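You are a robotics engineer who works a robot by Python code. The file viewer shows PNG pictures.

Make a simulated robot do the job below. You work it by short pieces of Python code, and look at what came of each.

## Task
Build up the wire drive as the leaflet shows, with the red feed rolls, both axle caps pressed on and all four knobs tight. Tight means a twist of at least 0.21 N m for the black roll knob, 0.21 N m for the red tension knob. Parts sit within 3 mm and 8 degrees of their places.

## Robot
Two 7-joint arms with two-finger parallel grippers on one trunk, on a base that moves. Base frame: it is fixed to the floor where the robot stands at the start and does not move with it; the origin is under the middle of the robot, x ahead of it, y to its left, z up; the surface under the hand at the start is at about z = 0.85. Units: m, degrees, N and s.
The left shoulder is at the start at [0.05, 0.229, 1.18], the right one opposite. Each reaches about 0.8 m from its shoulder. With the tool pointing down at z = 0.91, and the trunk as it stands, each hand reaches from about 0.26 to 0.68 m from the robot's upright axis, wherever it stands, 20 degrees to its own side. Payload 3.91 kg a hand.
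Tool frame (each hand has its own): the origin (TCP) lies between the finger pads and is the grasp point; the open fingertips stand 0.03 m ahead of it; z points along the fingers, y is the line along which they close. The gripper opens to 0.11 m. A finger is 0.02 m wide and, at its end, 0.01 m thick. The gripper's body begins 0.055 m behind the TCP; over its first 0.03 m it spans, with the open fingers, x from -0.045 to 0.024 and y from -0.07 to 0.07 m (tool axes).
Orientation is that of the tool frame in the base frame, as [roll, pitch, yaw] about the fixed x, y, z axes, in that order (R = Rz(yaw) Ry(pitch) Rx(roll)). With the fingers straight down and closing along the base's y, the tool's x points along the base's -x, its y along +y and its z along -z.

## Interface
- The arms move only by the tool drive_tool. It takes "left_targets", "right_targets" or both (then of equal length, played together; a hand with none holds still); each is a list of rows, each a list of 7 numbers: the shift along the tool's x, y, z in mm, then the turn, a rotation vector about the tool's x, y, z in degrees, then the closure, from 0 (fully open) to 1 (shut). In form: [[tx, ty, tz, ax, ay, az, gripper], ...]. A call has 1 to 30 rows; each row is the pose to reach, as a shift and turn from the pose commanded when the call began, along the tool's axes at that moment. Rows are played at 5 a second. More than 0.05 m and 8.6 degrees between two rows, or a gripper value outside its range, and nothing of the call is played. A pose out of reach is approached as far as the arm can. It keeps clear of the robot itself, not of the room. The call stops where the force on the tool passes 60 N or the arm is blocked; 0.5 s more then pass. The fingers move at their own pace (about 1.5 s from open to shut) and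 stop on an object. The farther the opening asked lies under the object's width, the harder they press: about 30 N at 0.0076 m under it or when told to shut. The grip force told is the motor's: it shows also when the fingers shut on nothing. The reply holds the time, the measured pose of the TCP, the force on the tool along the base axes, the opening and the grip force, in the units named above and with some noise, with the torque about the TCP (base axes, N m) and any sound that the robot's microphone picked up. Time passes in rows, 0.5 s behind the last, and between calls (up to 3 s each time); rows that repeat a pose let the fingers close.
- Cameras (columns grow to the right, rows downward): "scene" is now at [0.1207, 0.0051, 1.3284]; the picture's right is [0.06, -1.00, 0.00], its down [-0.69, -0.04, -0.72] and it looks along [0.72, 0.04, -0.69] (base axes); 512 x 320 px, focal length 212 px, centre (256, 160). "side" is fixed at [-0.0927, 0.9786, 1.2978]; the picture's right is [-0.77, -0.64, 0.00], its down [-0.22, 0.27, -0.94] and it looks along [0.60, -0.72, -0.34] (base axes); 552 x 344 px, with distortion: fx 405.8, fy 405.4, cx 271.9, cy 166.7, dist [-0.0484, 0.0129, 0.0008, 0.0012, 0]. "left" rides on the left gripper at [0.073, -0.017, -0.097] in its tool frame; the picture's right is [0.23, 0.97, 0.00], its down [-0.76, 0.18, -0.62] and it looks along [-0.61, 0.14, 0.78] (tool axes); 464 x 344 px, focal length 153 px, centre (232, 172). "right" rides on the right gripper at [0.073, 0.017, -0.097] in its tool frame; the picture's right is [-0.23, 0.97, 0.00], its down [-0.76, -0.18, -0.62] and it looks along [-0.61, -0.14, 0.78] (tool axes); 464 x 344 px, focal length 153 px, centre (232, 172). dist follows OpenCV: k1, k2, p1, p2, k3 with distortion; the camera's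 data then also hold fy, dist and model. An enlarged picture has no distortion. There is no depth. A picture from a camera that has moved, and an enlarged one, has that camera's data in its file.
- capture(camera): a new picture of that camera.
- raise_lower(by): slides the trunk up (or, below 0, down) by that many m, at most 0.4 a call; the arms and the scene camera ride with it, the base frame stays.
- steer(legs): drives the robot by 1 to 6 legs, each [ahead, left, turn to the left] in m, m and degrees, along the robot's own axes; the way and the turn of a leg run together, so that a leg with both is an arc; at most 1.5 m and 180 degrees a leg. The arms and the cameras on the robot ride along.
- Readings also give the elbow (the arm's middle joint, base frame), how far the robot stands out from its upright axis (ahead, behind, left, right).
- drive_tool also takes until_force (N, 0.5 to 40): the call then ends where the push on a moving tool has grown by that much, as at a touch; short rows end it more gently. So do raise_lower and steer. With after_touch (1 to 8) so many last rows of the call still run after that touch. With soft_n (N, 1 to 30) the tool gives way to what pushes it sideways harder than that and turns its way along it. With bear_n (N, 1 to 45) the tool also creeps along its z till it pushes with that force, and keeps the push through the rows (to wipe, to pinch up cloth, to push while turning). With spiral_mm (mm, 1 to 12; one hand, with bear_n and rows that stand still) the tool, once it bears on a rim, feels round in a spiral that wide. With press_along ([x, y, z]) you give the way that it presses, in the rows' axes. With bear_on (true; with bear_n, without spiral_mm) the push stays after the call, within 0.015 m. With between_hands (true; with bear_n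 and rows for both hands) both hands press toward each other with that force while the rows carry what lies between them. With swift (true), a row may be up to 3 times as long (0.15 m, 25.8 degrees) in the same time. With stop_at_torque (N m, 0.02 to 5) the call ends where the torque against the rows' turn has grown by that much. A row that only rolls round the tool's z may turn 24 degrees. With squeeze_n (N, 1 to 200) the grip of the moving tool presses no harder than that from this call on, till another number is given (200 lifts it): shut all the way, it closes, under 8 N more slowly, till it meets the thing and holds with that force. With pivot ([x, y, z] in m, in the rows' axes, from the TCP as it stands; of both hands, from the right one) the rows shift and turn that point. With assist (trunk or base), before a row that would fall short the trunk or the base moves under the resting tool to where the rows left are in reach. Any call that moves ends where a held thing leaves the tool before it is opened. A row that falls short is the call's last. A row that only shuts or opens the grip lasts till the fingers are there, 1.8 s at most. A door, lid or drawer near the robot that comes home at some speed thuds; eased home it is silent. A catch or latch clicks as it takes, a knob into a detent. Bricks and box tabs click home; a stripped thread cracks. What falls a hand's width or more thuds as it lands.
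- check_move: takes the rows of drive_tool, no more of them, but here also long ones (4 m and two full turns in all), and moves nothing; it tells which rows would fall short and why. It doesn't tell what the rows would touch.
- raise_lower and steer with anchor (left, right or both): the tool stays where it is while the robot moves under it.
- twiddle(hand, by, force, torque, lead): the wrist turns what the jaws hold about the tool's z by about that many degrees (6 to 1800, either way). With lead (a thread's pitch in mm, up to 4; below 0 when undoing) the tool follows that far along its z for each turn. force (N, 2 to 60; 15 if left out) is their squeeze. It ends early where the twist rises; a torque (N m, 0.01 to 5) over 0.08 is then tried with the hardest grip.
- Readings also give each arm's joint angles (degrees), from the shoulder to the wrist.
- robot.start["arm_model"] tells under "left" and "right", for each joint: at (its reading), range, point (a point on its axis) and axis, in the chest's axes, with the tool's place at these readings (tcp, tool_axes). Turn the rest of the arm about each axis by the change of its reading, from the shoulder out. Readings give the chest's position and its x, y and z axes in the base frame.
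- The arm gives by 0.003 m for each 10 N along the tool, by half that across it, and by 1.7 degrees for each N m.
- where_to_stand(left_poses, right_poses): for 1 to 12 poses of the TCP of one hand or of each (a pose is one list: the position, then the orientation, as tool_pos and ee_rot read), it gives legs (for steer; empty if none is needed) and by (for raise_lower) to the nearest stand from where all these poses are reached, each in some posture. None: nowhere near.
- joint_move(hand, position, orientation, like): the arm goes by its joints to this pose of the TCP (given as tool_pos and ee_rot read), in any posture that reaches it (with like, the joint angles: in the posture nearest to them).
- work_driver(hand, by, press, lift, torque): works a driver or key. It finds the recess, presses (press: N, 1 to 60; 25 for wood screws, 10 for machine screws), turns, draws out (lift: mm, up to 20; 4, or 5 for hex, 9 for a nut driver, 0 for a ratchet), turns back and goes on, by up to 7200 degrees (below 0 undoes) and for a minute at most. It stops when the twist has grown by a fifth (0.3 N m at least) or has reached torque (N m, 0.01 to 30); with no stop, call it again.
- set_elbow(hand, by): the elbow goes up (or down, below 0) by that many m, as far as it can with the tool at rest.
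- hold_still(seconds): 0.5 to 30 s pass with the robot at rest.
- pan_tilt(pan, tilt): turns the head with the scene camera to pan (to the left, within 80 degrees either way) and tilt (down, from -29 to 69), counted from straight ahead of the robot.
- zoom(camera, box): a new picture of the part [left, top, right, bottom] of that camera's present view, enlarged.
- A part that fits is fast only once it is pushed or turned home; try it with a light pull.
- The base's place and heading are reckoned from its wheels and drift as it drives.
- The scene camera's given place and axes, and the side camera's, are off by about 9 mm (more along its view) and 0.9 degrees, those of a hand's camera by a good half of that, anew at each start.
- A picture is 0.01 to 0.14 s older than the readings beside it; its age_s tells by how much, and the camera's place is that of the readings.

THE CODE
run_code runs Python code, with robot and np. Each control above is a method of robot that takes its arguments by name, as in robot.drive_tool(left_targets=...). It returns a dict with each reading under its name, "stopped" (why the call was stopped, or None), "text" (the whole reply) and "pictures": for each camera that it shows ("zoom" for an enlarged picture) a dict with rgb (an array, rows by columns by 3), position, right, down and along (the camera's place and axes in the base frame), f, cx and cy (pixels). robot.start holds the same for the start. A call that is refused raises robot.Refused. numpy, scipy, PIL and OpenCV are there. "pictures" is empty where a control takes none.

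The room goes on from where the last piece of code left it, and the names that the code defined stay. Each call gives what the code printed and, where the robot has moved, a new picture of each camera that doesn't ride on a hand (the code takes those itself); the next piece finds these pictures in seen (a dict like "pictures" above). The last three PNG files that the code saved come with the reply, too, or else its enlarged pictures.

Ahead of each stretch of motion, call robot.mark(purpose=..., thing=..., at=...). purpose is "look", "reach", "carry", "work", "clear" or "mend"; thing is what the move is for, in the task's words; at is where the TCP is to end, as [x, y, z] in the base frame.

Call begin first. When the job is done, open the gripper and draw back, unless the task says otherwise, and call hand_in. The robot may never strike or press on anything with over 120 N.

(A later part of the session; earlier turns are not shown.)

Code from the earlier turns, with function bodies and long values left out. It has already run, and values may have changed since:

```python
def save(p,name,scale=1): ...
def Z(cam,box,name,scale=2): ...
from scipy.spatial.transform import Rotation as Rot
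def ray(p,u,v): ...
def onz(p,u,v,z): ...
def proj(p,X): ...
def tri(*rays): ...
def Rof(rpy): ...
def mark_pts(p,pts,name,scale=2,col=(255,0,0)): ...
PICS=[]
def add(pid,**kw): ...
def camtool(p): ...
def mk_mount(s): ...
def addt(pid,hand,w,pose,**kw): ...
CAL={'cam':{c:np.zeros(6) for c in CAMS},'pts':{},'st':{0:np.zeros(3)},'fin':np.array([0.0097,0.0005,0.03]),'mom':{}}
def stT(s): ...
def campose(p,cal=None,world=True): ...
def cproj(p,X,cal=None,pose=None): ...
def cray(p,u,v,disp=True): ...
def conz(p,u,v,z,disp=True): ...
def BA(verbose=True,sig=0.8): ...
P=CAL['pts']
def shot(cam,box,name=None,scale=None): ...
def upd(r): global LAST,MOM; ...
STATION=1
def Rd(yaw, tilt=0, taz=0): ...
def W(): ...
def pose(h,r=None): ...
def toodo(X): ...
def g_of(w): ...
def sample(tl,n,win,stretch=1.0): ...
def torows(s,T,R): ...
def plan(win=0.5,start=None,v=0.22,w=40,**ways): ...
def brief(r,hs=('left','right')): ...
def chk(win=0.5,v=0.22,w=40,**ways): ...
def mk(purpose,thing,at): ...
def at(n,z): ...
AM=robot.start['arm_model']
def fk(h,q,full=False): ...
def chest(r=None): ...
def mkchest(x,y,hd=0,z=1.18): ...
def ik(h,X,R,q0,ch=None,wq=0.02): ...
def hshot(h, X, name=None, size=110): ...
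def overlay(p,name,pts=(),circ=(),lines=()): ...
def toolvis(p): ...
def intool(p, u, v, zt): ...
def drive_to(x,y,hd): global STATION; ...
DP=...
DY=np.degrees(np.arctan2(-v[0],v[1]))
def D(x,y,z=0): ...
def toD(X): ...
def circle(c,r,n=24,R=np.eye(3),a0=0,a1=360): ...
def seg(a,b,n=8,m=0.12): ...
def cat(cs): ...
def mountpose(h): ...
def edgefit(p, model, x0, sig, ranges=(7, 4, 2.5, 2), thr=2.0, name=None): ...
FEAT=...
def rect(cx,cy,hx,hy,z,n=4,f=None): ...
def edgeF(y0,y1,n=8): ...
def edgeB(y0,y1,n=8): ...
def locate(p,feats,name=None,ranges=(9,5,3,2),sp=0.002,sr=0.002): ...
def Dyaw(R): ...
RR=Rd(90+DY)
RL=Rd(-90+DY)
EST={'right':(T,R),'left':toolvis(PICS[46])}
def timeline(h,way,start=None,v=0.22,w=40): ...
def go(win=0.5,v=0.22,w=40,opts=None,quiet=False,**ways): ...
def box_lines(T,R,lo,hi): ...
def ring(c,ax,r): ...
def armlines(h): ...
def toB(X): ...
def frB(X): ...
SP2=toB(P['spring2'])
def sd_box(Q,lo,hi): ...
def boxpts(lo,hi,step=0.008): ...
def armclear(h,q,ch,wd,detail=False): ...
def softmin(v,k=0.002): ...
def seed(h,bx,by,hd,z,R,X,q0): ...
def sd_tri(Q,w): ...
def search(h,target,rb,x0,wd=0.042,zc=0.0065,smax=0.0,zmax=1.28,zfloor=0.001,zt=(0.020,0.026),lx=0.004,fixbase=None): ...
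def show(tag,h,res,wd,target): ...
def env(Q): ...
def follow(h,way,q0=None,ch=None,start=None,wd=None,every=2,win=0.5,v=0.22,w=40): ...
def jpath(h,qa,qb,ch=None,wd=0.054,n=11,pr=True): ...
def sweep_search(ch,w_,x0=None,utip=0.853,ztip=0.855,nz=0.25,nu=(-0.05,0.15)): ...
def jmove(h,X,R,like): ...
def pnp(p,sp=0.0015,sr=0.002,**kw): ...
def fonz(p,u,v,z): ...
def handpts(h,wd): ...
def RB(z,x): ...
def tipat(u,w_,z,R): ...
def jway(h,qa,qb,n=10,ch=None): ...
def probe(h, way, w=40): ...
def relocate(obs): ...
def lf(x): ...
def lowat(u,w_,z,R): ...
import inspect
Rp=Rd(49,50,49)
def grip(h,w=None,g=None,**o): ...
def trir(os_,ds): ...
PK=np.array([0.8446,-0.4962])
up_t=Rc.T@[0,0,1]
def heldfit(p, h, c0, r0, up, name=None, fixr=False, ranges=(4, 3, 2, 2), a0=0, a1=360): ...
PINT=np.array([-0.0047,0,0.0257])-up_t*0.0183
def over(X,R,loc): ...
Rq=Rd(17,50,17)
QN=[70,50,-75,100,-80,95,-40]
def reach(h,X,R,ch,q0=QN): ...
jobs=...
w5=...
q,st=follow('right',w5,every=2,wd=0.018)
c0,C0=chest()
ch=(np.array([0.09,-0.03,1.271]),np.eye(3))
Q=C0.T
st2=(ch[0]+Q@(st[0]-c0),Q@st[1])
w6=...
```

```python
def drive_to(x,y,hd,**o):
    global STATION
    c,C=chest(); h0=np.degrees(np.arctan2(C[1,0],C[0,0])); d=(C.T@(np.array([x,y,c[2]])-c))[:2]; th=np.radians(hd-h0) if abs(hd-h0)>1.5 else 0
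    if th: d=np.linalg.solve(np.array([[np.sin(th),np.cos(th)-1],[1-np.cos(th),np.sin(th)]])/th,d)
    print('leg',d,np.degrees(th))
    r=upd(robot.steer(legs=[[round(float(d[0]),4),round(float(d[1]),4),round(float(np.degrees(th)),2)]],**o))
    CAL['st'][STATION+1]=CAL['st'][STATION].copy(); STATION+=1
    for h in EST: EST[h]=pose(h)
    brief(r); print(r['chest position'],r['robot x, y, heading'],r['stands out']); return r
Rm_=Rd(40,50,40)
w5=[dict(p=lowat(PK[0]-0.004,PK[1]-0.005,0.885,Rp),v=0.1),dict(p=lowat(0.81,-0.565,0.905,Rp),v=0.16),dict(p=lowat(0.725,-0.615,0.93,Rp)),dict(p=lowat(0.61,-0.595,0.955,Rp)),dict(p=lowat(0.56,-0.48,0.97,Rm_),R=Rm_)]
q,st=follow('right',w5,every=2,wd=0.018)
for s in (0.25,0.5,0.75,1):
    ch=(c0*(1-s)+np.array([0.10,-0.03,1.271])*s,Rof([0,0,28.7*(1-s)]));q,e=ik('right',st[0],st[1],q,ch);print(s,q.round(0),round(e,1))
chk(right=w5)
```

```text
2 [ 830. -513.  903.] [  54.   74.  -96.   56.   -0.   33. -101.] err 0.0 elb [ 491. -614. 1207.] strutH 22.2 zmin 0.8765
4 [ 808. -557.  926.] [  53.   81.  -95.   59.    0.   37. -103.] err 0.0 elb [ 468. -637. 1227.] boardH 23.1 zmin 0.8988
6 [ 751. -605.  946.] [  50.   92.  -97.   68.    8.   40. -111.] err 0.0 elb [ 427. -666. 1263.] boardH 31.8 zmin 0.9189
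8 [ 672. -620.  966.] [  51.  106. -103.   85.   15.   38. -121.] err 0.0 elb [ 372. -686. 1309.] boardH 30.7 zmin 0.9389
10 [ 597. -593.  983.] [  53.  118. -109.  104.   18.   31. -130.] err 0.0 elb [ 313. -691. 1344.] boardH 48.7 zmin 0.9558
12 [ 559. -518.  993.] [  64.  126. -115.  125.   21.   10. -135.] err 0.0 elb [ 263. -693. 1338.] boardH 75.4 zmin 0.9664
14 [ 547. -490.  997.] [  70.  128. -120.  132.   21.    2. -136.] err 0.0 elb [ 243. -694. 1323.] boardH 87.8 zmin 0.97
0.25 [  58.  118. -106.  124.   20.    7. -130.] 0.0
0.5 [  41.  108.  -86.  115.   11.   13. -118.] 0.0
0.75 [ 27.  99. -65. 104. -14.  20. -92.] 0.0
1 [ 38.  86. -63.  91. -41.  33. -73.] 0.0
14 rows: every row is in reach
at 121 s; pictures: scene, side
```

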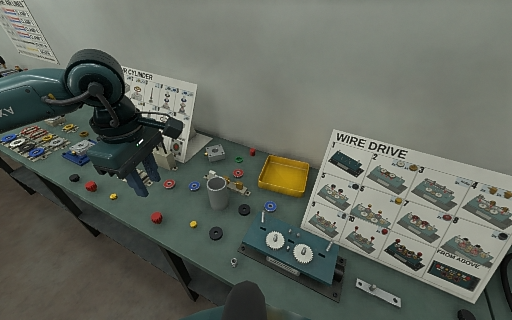

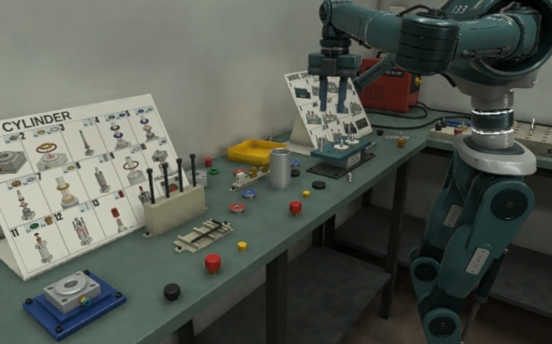

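```python
chm=(np.array([0.10,-0.03,1.271]),np.eye(3))
for az in (-20,0,17,28):
    R=Rd(az,50,az);X=over(D(-26,0,1),R,PINT)
    for q0 in ([100,40,-80,120,-140,80,30],[70,40,-60,120,-150,80,60],[120,50,-90,120,-130,80,20],[60,40,-90,125,0,-75,-99]):
        q,e=ik('right',X,R,np.array(q0,float),chm,0.02);print(az,q.round(0),round(e,1),'elbow',(chm[0]+fk('right',q,True)[2][3]).round(3))
```

```text
-20 [  67.   18. -110.  118. -163.  109.  125.] 0.0 elbow [ 0.424 -0.335  1.145]
-20 [  67.   18. -110.  118. -163.  109.  125.] 0.0 elbow [ 0.424 -0.335  1.145]
-20 [  67.   18. -110.  118. -163.  109.  125.] 0.0 elbow [ 0.424 -0.335  1.145]
-20 [  44.   21.  -88.  118.   -5. -112.  -79.] 0.0 elbow [ 0.355 -0.352  1.057]
0 [  87.   16. -133.  126. -163.   89.  132.] 0.1 elbow [ 0.451 -0.332  1.242]
0 [  87.   16. -133.  126. -163.   89.  132.] 0.1 elbow [ 0.451 -0.332  1.242]
0 [  87.   16. -133.  126. -163.   89.  132.] 0.1 elbow [ 0.451 -0.332  1.242]
0 [ 47.  32. -93. 126.  -4. -94. -88.] 0.0 elbow [ 0.35  -0.407  1.086]
17 [ 103.    8. -146.  128. -163.   72.  138.] 23.8 elbow [ 0.455 -0.292  1.322]
17 [ 103.    8. -146.  128. -163.   72.  138.] 23.8 elbow [ 0.455 -0.292  1.322]
17 [ 103.    8. -146.  128. -163.   72.  138.] 23.8 elbow [ 0.455 -0.292  1.322]
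17 [ 51.  42. -96. 129.  -3. -74. -97.] 0.0 elbow [ 0.338 -0.452  1.116]
28 [ -13.    6.  -15.  128. -163.   65.  -13.] 20.2 elbow [ 0.1   -0.288  0.966]
28 [ -13.    6.  -15.  128. -163.   65.  -13.] 20.2 elbow [ 0.1   -0.288  0.966]
28 [ -13.    6.  -15.  128. -163.   65.  -13.] 20.2 elbow [ 0.1   -0.288  0.966]
28 [  54.   48.  -98.  129.   -0.  -60. -103.] 0.0 elbow [ 0.33  -0.475  1.139]
at 121 s; pictures: none, as the robot has not moved
```

```python
Rm_=Rd(46,50,46)
w5=[dict(p=lowat(PK[0]-0.004,PK[1]-0.005,0.885,Rp),v=0.1),dict(p=lowat(0.81,-0.565,0.905,Rp),v=0.16),dict(p=lowat(0.725,-0.615,0.93,Rp)),dict(p=lowat(0.615,-0.595,0.955,Rp)),dict(p=lowat(0.585,-0.50,0.975,Rm_),R=Rm_)]
q,st=follow('right',w5,every=3,wd=0.018)
st2=(chm[0]+C0.T@(st[0]-c0),C0.T@st[1]);print(st2[0],Rot.from_matrix(st2[1]).as_euler('xyz',degrees=True))
w6=[dict(p=lowat(0.49,-0.38,0.985,Rq),R=Rq),dict(p=lowat(0.515,-0.24,0.985,Rq)),dict(p=over(D(-28,-10,62),Rq,PINT),R=Rq),dict(p=over(D(-26,0,40),Rq,PINT),v=0.1),dict(p=over(D(-26,0,22),Rq,PINT),v=0.08)]
q2,st3=follow('right',w6,q0=q,ch=chm,start=st2,every=2,wd=0.018)
mk('carry','pinion',over(D(-26,0,1),Rq,PINT))
r=go(right=w5)
p=hshot('right',EST['right'][0]+EST['right'][1]@[-0.0047,0,0.0257],None,size=90)
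print(heldfit(p,'right',np.array([-0.0047,0,0.0257]),0.005,up_t,name='ov.png'))
```

```text
3 [ 821. -530.  917.] [  54.   77.  -95.   58.   -1.   34. -101.] err 0.0 elb [ 480. -626. 1218.] boardH 33.0 zmin 0.8896
6 [ 751. -605.  946.] [  50.   92.  -97.   68.    8.   40. -111.] err 0.0 elb [ 427. -666. 1263.] boardH 31.8 zmin 0.9189
9 [ 631. -611.  976.] [  52.  112. -106.   94.   16.   35. -126.] err 0.0 elb [ 341. -690. 1329.] boardH 36.2 zmin 0.9489
12 [ 576. -520. 1000.] [  56.  123. -108.  122.   20.   15. -132.] err 0.0 elb [ 288. -691. 1351.] boardH 64.6 zmin 0.9731
14 [ 573. -511. 1002.] [  57.  123. -108.  124.   20.   13. -132.] err 0.0 elb [ 285. -691. 1350.] boardH 68.0 zmin 0.975
[ 0.3549 -0.4957  1.0018] [180.     -50.      17.2819]
2 [ 360. -487. 1004.] [  59.  120. -106.  127.   23.    6. -133.] err 0.0 elb [   7. -538. 1338.] restH 149.1 zmin 0.9767
4 [ 425. -429. 1008.] [  69.  108. -107.  132.   23.  -13. -128.] err 0.0 elb [  51. -562. 1294.] restH 148.9 zmin 0.9814
6 [ 476. -362. 1012.] [  74.   93. -108.  134.   15.  -30. -114.] err 0.0 elb [ 129. -575. 1264.] restH 89.7 zmin 0.9849
8 [ 493. -276. 1012.] [  72.   75. -106.  138.    9.  -49. -101.] err 0.0 elb [ 219. -563. 1236.] restH 39.9 zmin 0.985
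10 [ 490. -190. 1012.] [  66.   56. -100.  139.    8.  -68.  -97.] err 0.0 elb [ 301. -518. 1191.] restH 26.0 zmin 0.9855
12 [ 483. -135.  997.] [  64.   43. -102.  135.    5.  -78.  -92.] err 0.0 elb [ 346. -470. 1163.] restH 10.4 zmin 0.97
14 [ 484. -131.  974.] [  61.   42. -103.  132.    2.  -76.  -91.] err 0.0 elb [ 345. -464. 1150.] restH -9.0 zmin 0.9469
15 [ 484. -131.  973.] [  61.   41. -103.  132.    2.  -76.  -91.] err 0.0 elb [ 345. -464. 1150.] restH -9.0 zmin 0.9461
right reading - command [ 3.4 -1.2 -1.2] 
t 124.3 stopped: None
  right [ 596.4 -489.3 1000.7] [179.6 -50.   46.4] F [0.1, -0.3, -1.1] M [-0.03, 0.01, 0.01] w 0.0166 gf 29.9 q [58.1, 123.5, -108.2, 123.7, 16.4, 12.8, -128.6] elb [0.309, -0.6844, 1.342]
  * right joints allow a turn about the tool's z of : [350.0, -120.0]
  * stops so far : 1
ov.png = pic 91
(array([-0.0047,  0.    ,  0.0257]), np.float64(0.005030522203730081), (40, 40, 0.08))
at 124 s; pictures: scene, side, ov.png
```

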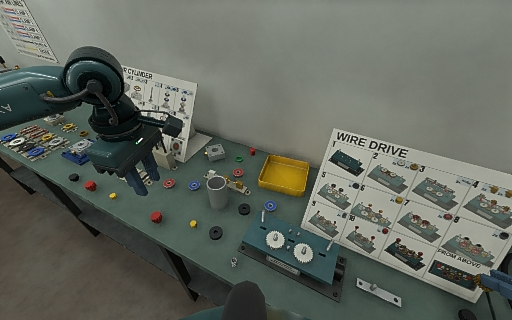

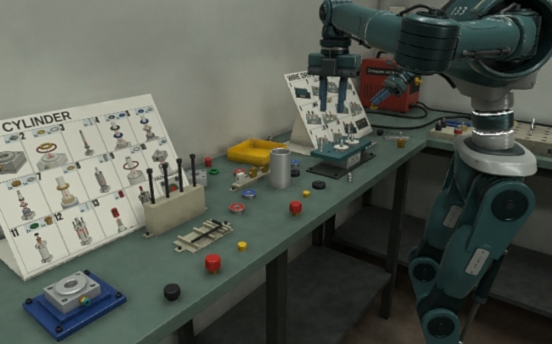

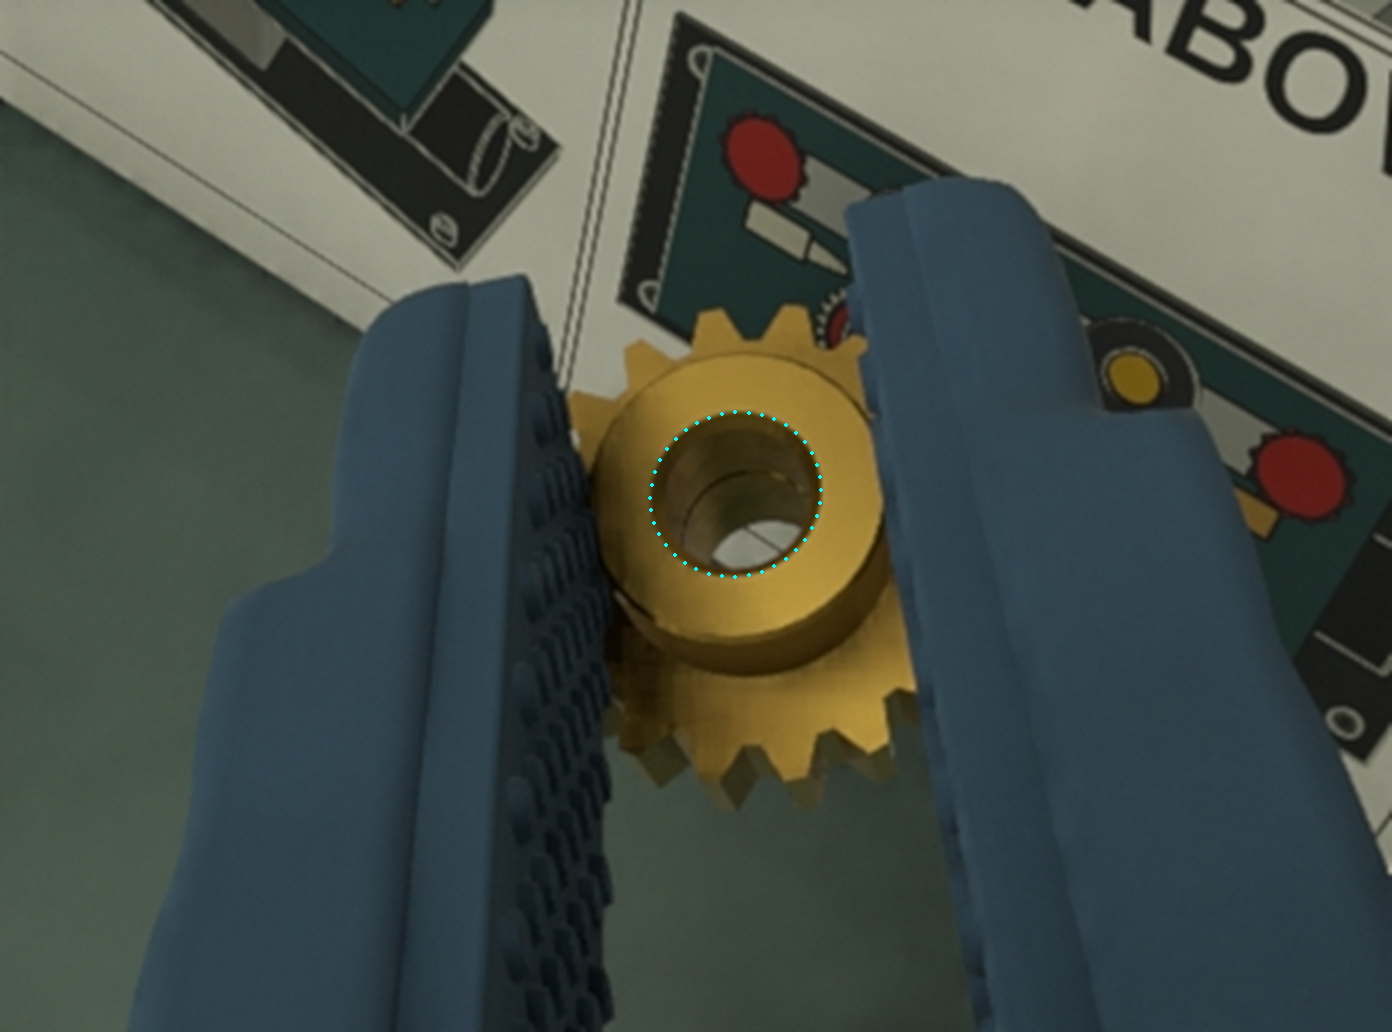

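```python
r=drive_to(0.095,-0.03,0)
p=shot('scene',[190,130,420,274],'s_drive.png')
overlay(p,'ov.png',pts=[P[k] for k in DP]+[P[k] for k in ('pr1','pr2','cap2','spring1')])
p2=shot('scene',[20,90,250,234],'s_left.png')
overlay(p2,'ov2.png',pts=[P[k] for k in ('pr1','pr2','cap2','spring1','red1','red2','rk2','cap1')])
print(DP)
```

```text
leg [-0.0058  0.1823] -28.718058116760375
t 126.6 stopped: None
  left [ 505.   170.9 1119.5] [-179.7   -0.1 -105. ] F [-0.5, 0.3, -0.5] M [0.03, 0.01, 0.02] w 0.0303 gf 0.0 q [87.1, 52.8, -78.7, 116.0, -87.6, 98.7, -40.8] elb [0.3582, 0.4248, 1.2618]
  right [ 346.7 -501.4 1001.3] [179.7 -50.2  16.7] F [0.5, 0.1, -0.9] M [-0.01, 0.0, 0.02] w 0.0166 gf 30.2 q [58.1, 123.4, -108.2, 123.6, 16.3, 12.9, -128.5] elb [0.0039, -0.5331, 1.3454]
  * stops so far : 1
[0.0955, -0.0337, 1.2682] [0.0944, -0.0336, -0.8] [0.465, 0.295, 0.527, 0.564]
s_drive.png = pic 92 scene f 470.7
ov.png = pic 92 scene
s_left.png = pic 93 scene f 470.7
ov2.png = pic 93 scene
['pFL', 'pFR', 'pBL', 'pBR', 'studL', 'studR', 'shL', 'shR', 'pin', 'pvL', 'pvR', 'boltFL', 'boltFR', 'sLFL', 'sLFR', 'sLBL', 'sLBR', 'sMFL', 'sMFR', 'sMBL', 'sMBR', 'sRFL', 'sRFR', 'sRBL', 'sRBR']
at 127 s; pictures: scene, side, ov.png, s_left.png, ov2.png
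```

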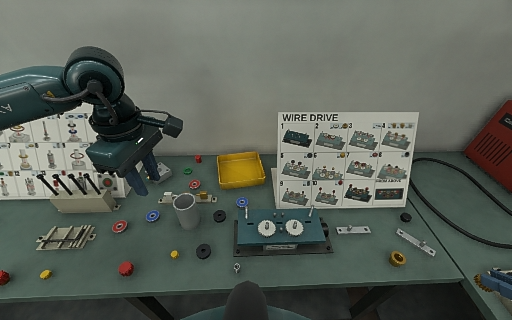

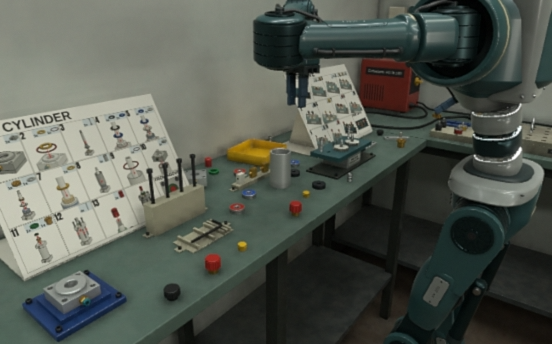

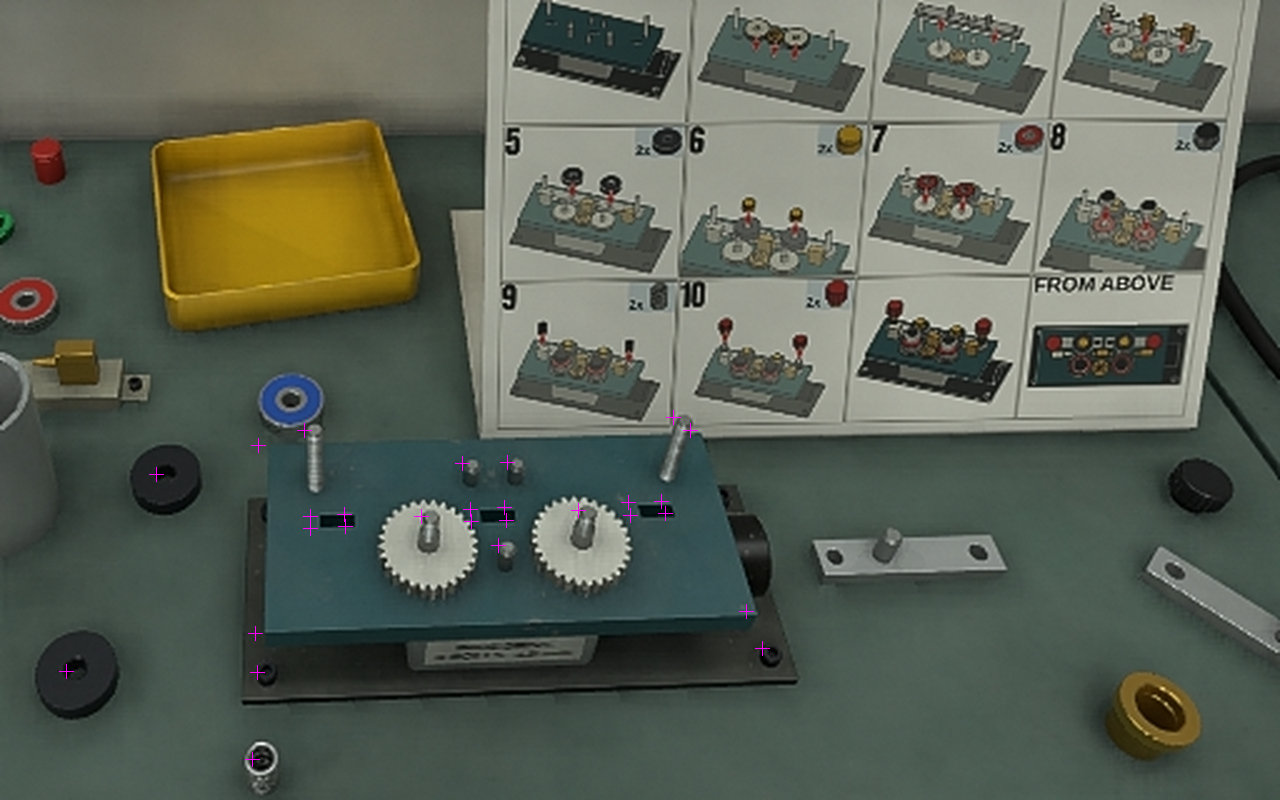

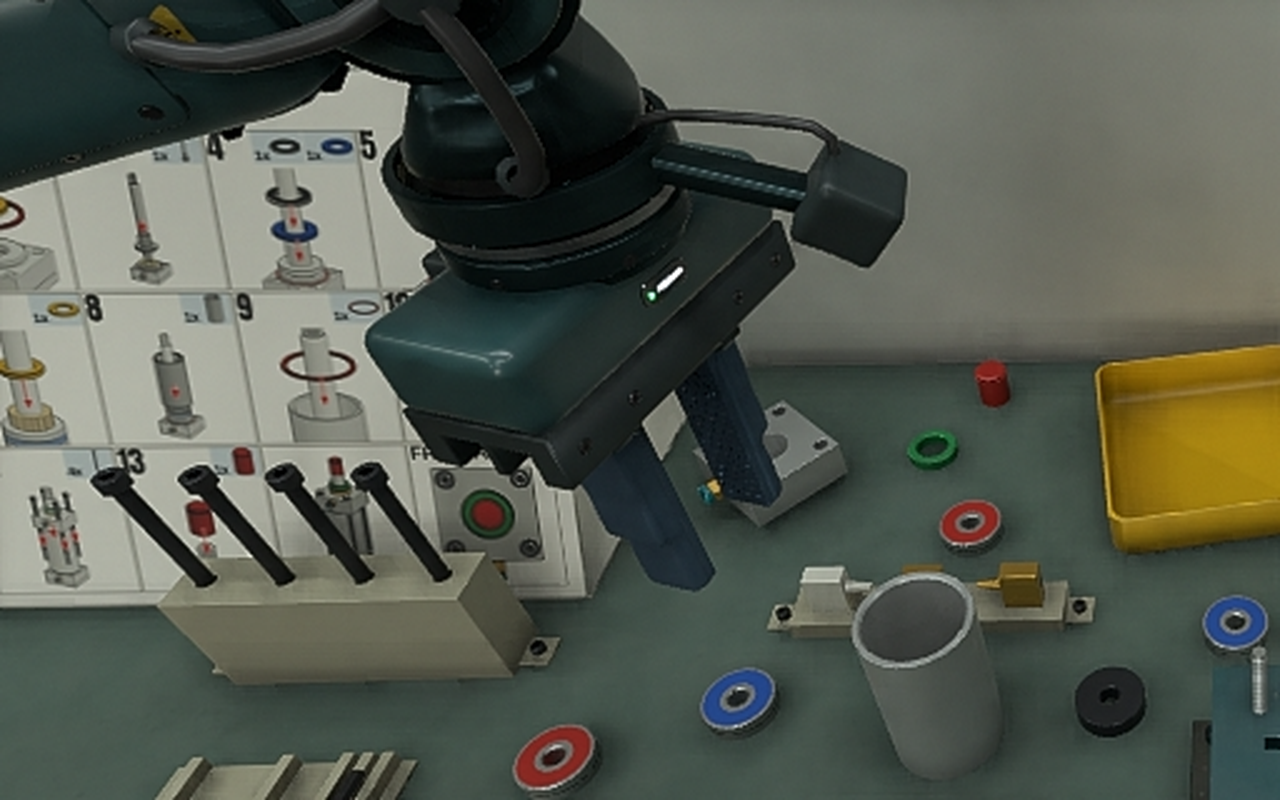

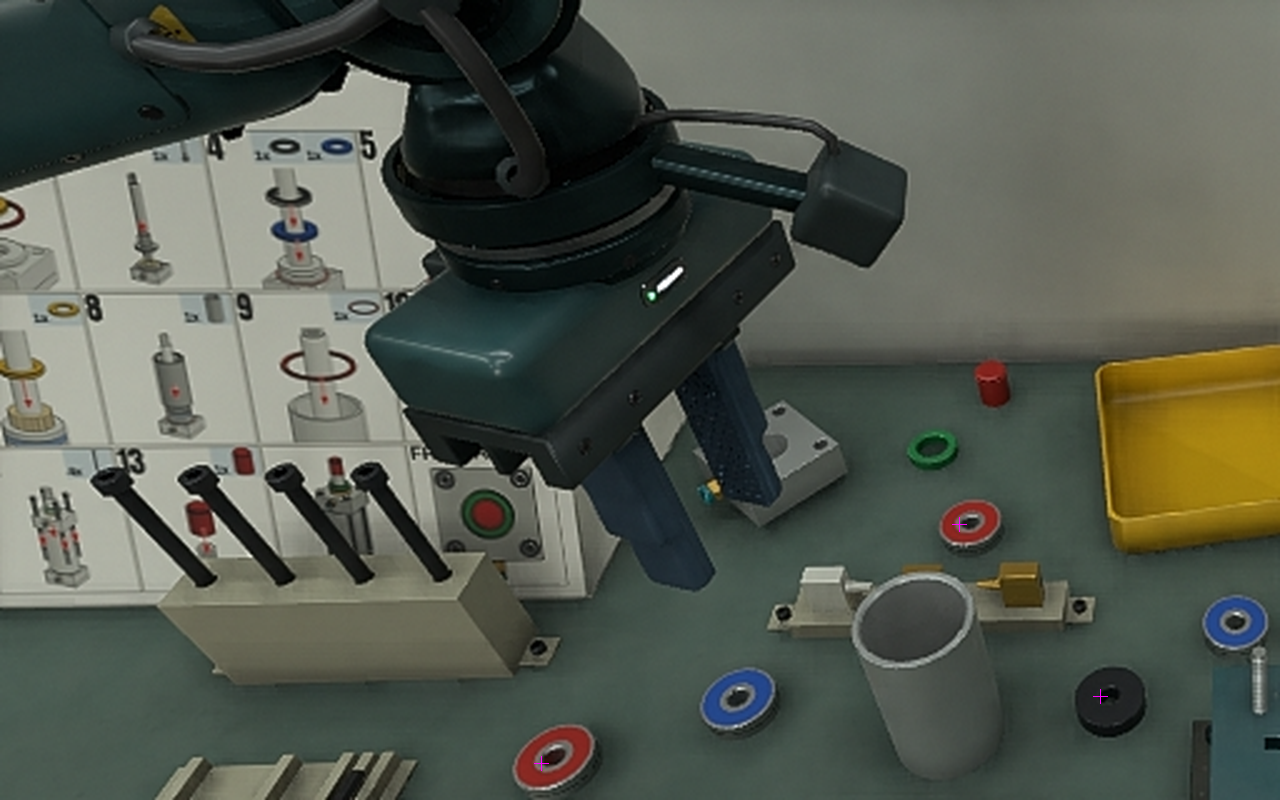

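```python
relocate({92:dict(studL=(314,429),studR=(684,420),shL=(430,516),shR=(587,510),pin=(507,546),pvL=(471,465),pvR=(516,464),pFL=(264,632),pFR=(756,612),pBL=(267,443),boltFL=(266,671),boltFR=(772,650),pr1=(76,668),pr2=(165,474),spring1=(261,758)),93:dict(red1=(553,756),red2=(969,522),pr2=(1109,695))})
overlay(PICS[92],'ov.png',pts=[P[k] for k in DP]+[P[k] for k in ('pr1','pr2','cap2','spring1','bk2','l2s')])
p=hshot('left',D(0,0,0),None,size=150)
overlay(p,'ov2.png',pts=[P[k] for k in DP])
print(FEAT.keys())
```

```text
station [0.6594 4.635  0.4775] rms 0.31 per pic [array([ 0.1,  0. , -0.1]), array([-0.1, -0. ,  0. ])]
ov.png = pic 92 scene
ov2.png = pic 94 left
dict_keys(['shL', 'shR', 'pin', 'pvL', 'pvR', 'studL', 'studR', 'sL', 'sM', 'sR'])
at 127 s; pictures: ov.png, ov2.png
```

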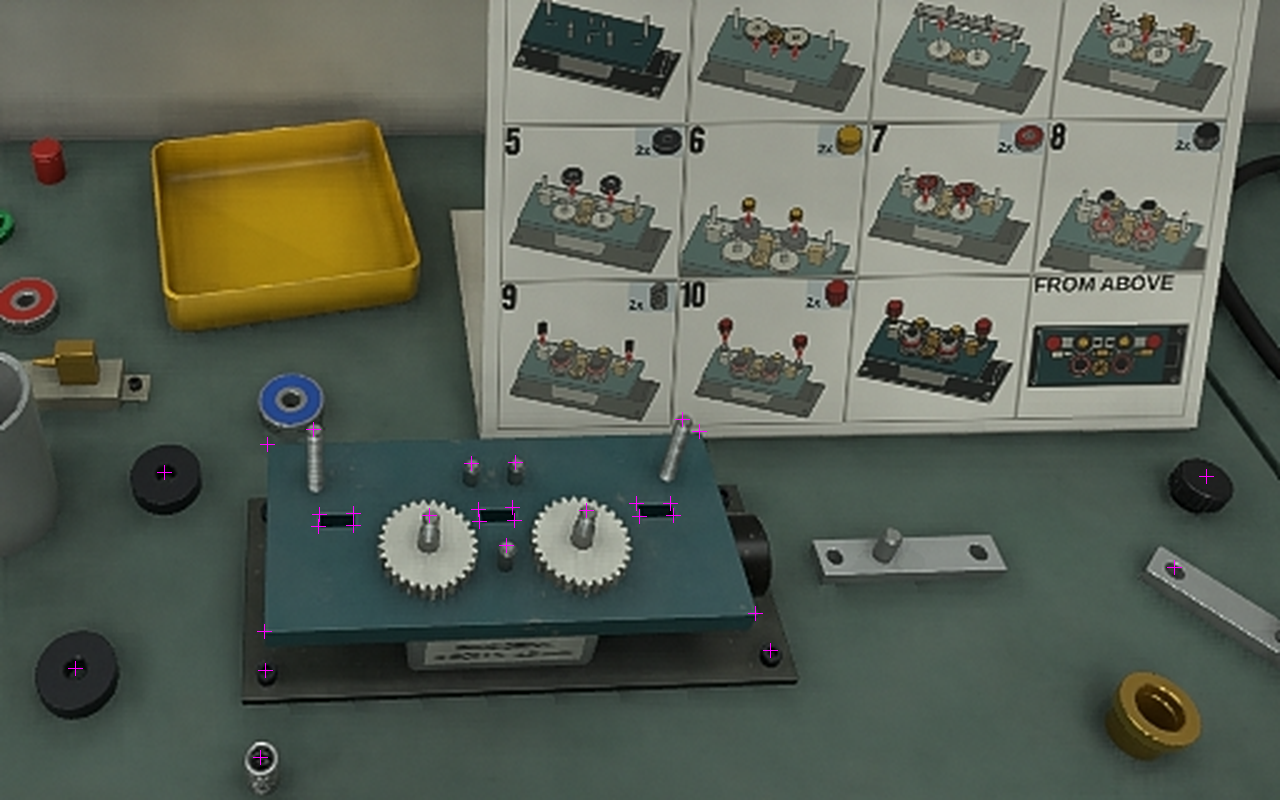

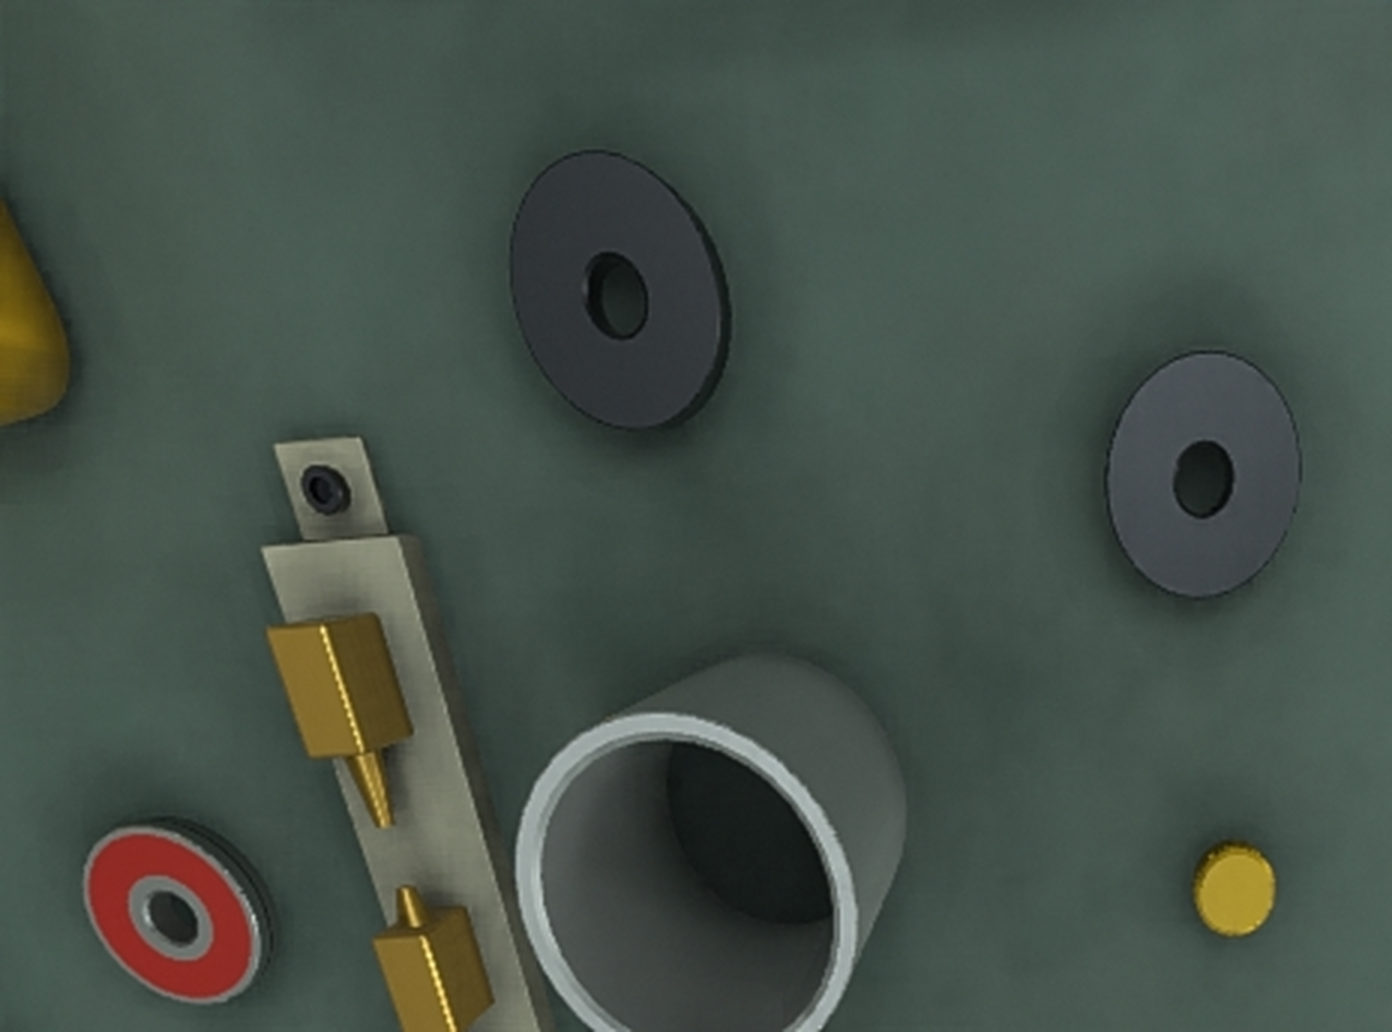

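```python
w6=[dict(p=lowat(0.49,-0.38,0.985,Rq),R=Rq),dict(p=lowat(0.515,-0.24,0.985,Rq)),dict(p=over(D(-26,-8,58),Rq,PINT),R=Rq),dict(p=over(D(-26,0,40),Rq,PINT),v=0.1),dict(p=over(D(-26,0,22),Rq,PINT),v=0.07)]
c=chk(right=w6)
if 'every row' in c['text']:
    r=go(right=w6)
    p=hshot('right',D(-15,0,15),'r_pin.png',size=190)
```

```text
15 rows: every row is in reach
right reading - command [ 1.   1.6 -1.6] 
t 129.7 stopped: None
  right [ 489.8 -110.3  971.4] [179.6 -50.   17. ] F [-0.1, -0.1, -0.6] M [0.02, 0.04, -0.03] w 0.0166 gf 30.4 q [59.7, 41.4, -100.7, 131.0, 2.0, -75.6, -93.3] elb [0.3482, -0.4562, 1.1443]
  * right joints allow a turn about the tool's z of : [250.0, -120.0]
  * stops so far : 1
r_pin.png = pic 95 right f 373.7
at 130 s; pictures: scene, side, r_pin.png
```

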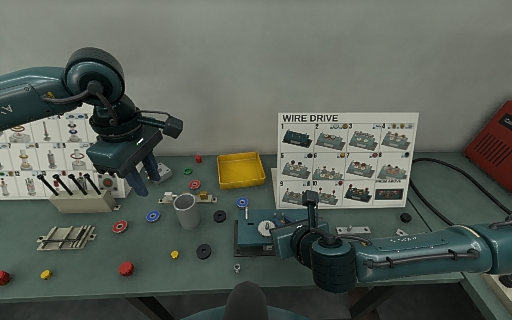

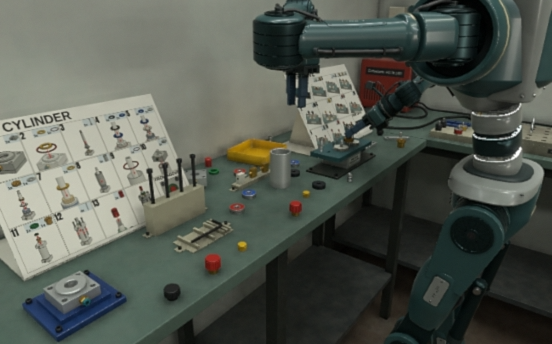

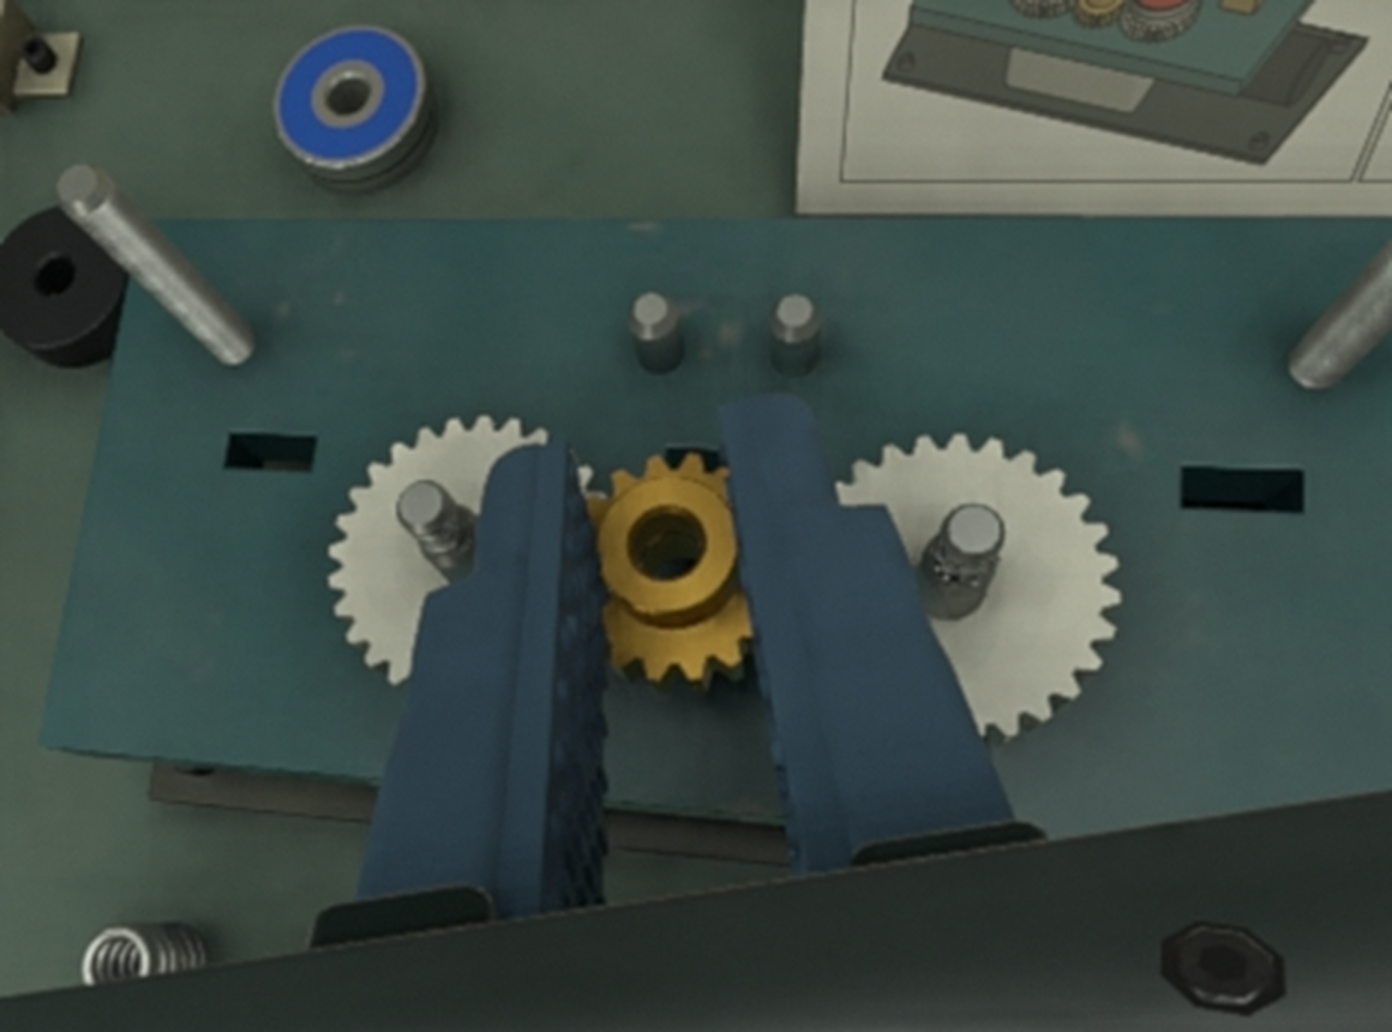

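```python
p=PICS[95]
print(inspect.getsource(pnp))
T,R=pnp(p,shL=(421,503),shR=(975,528),pvL=(651,308),pvR=(795,310),studL=(79,186),pFL=(40,744))
print(toD(T+R@PINT))
p['fit0']=(T,R)
T,R=locate(p,['shL','shR','pvL','pvR','studL','sL','sR',edgeB(-90,100),edgeF(45,108)],'ov.png')
print('foot',toD(T+R@PINT),'axis',np.degrees(Rof([0,0,-DY])@R@up_t)[:2],'est',toD(EST['right'][0]+EST['right'][1]@PINT))
```

```text
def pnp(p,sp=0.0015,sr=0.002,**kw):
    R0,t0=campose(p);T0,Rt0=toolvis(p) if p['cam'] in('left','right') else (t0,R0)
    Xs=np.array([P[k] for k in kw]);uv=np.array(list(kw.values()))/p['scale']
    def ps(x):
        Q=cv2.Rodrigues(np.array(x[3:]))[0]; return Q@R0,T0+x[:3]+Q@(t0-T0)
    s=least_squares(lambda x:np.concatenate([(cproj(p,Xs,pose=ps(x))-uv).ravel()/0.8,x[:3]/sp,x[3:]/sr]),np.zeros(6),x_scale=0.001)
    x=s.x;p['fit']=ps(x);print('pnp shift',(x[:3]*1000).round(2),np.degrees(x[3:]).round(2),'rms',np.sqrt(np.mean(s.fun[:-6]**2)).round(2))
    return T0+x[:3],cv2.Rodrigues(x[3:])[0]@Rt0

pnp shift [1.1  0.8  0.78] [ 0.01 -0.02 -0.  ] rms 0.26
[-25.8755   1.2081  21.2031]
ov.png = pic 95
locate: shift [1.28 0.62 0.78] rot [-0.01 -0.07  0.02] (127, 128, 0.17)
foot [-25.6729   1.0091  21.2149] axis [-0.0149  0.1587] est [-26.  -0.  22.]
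at 130 s; pictures: ov.png
```

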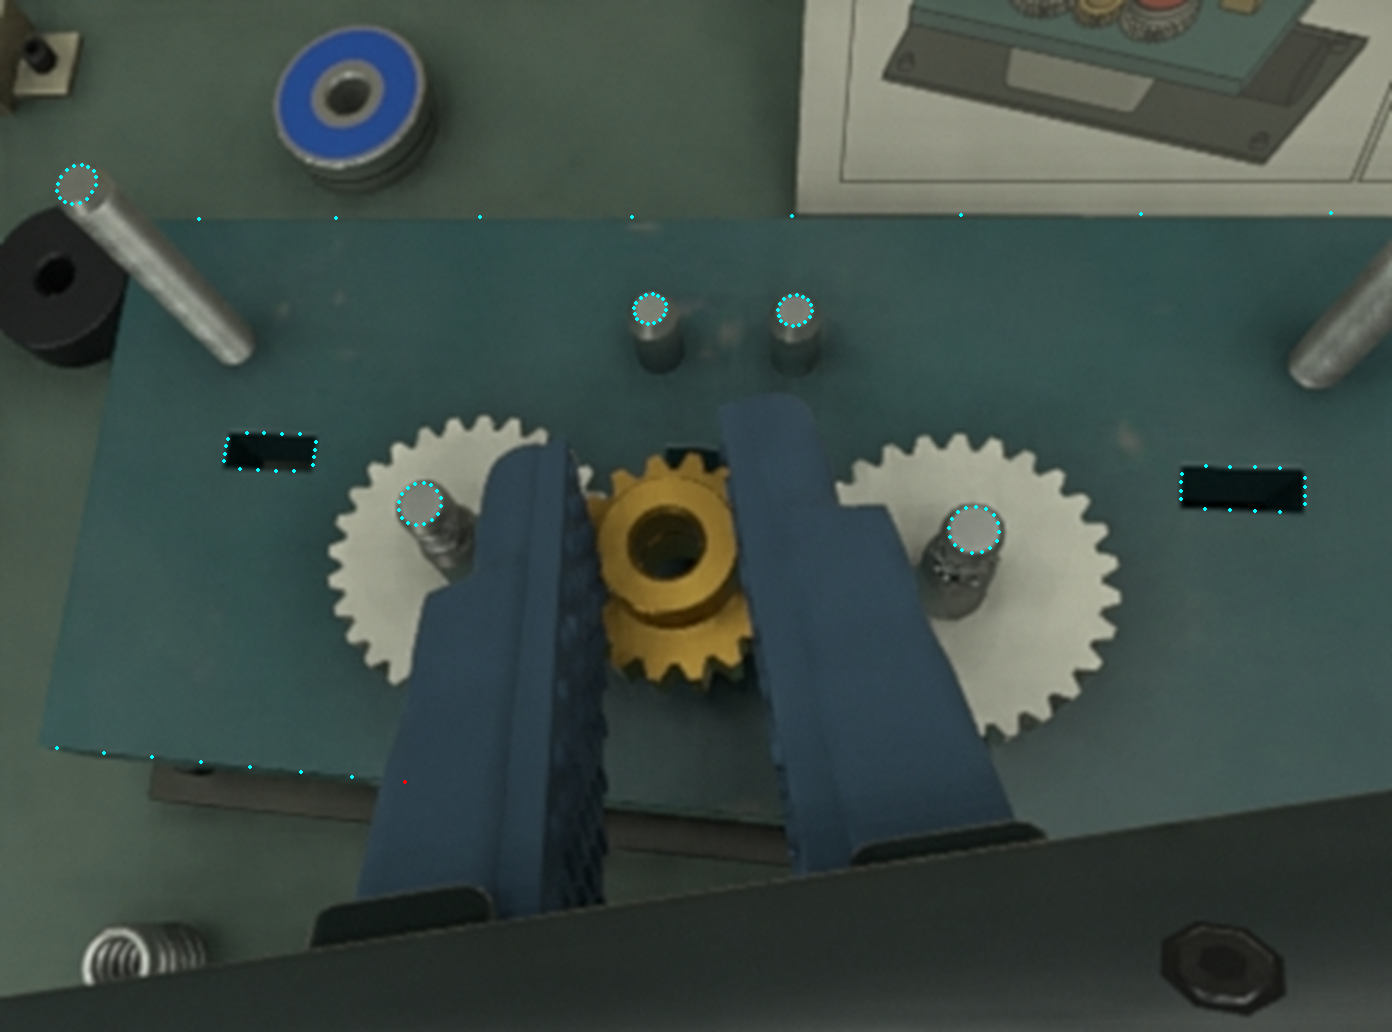

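```python
EST['right']=(T,R)
r=go(right=[dict(p=over(D(-26,0,18.5),R,PINT),v=0.02),dict(p=over(D(-26,0,-0.8),R,PINT),v=0.025)],win=0.2,opts=dict(until_force=5))
p=hshot('right',D(-15,0,15),None,size=190)
T,R=locate(p,['shL','shR','pvL','pvR','sL','sR',edgeB(-70,90),edgeF(50,100)],'ov.png')
print('foot',toD(T+R@PINT))
p=hshot('right',EST['right'][0]+EST['right'][1]@[-0.0047,0,0.0257],None,size=90)
print(heldfit(p,'right',np.array([-0.0047,0,0.0257]),0.005,up_t,name='ov2.png'))
```

```text
right reading - command [ 0.  -0.   1.5] 
t 131.1 stopped: None
  right [ 488.8 -111.8  951.7] [179.7 -50.1  17.1] F [-0.6, -0.8, 1.5] M [-0.01, -0.03, 0.03] w 0.0165 gf 30.0 q [57.5, 41.1, -101.9, 128.3, -1.3, -73.5, -92.2] elb [0.3457, -0.457, 1.1328]
  * right joints allow a turn about the tool's z of : [250.0, -120.0]
  * stops so far : 1
ov.png = pic 96
locate: shift [-0.07  0.3  -0.39] rot [-0.02 -0.06  0.08] (111, 112, 0.21)
foot [-25.7656   0.0287   1.294 ]
ov2.png = pic 97
(array([-0.0047,  0.0001,  0.0257]), np.float64(0.005013882705786224), (40, 40, 0.1))
at 131 s; pictures: scene, side, ov.png, ov2.png
```

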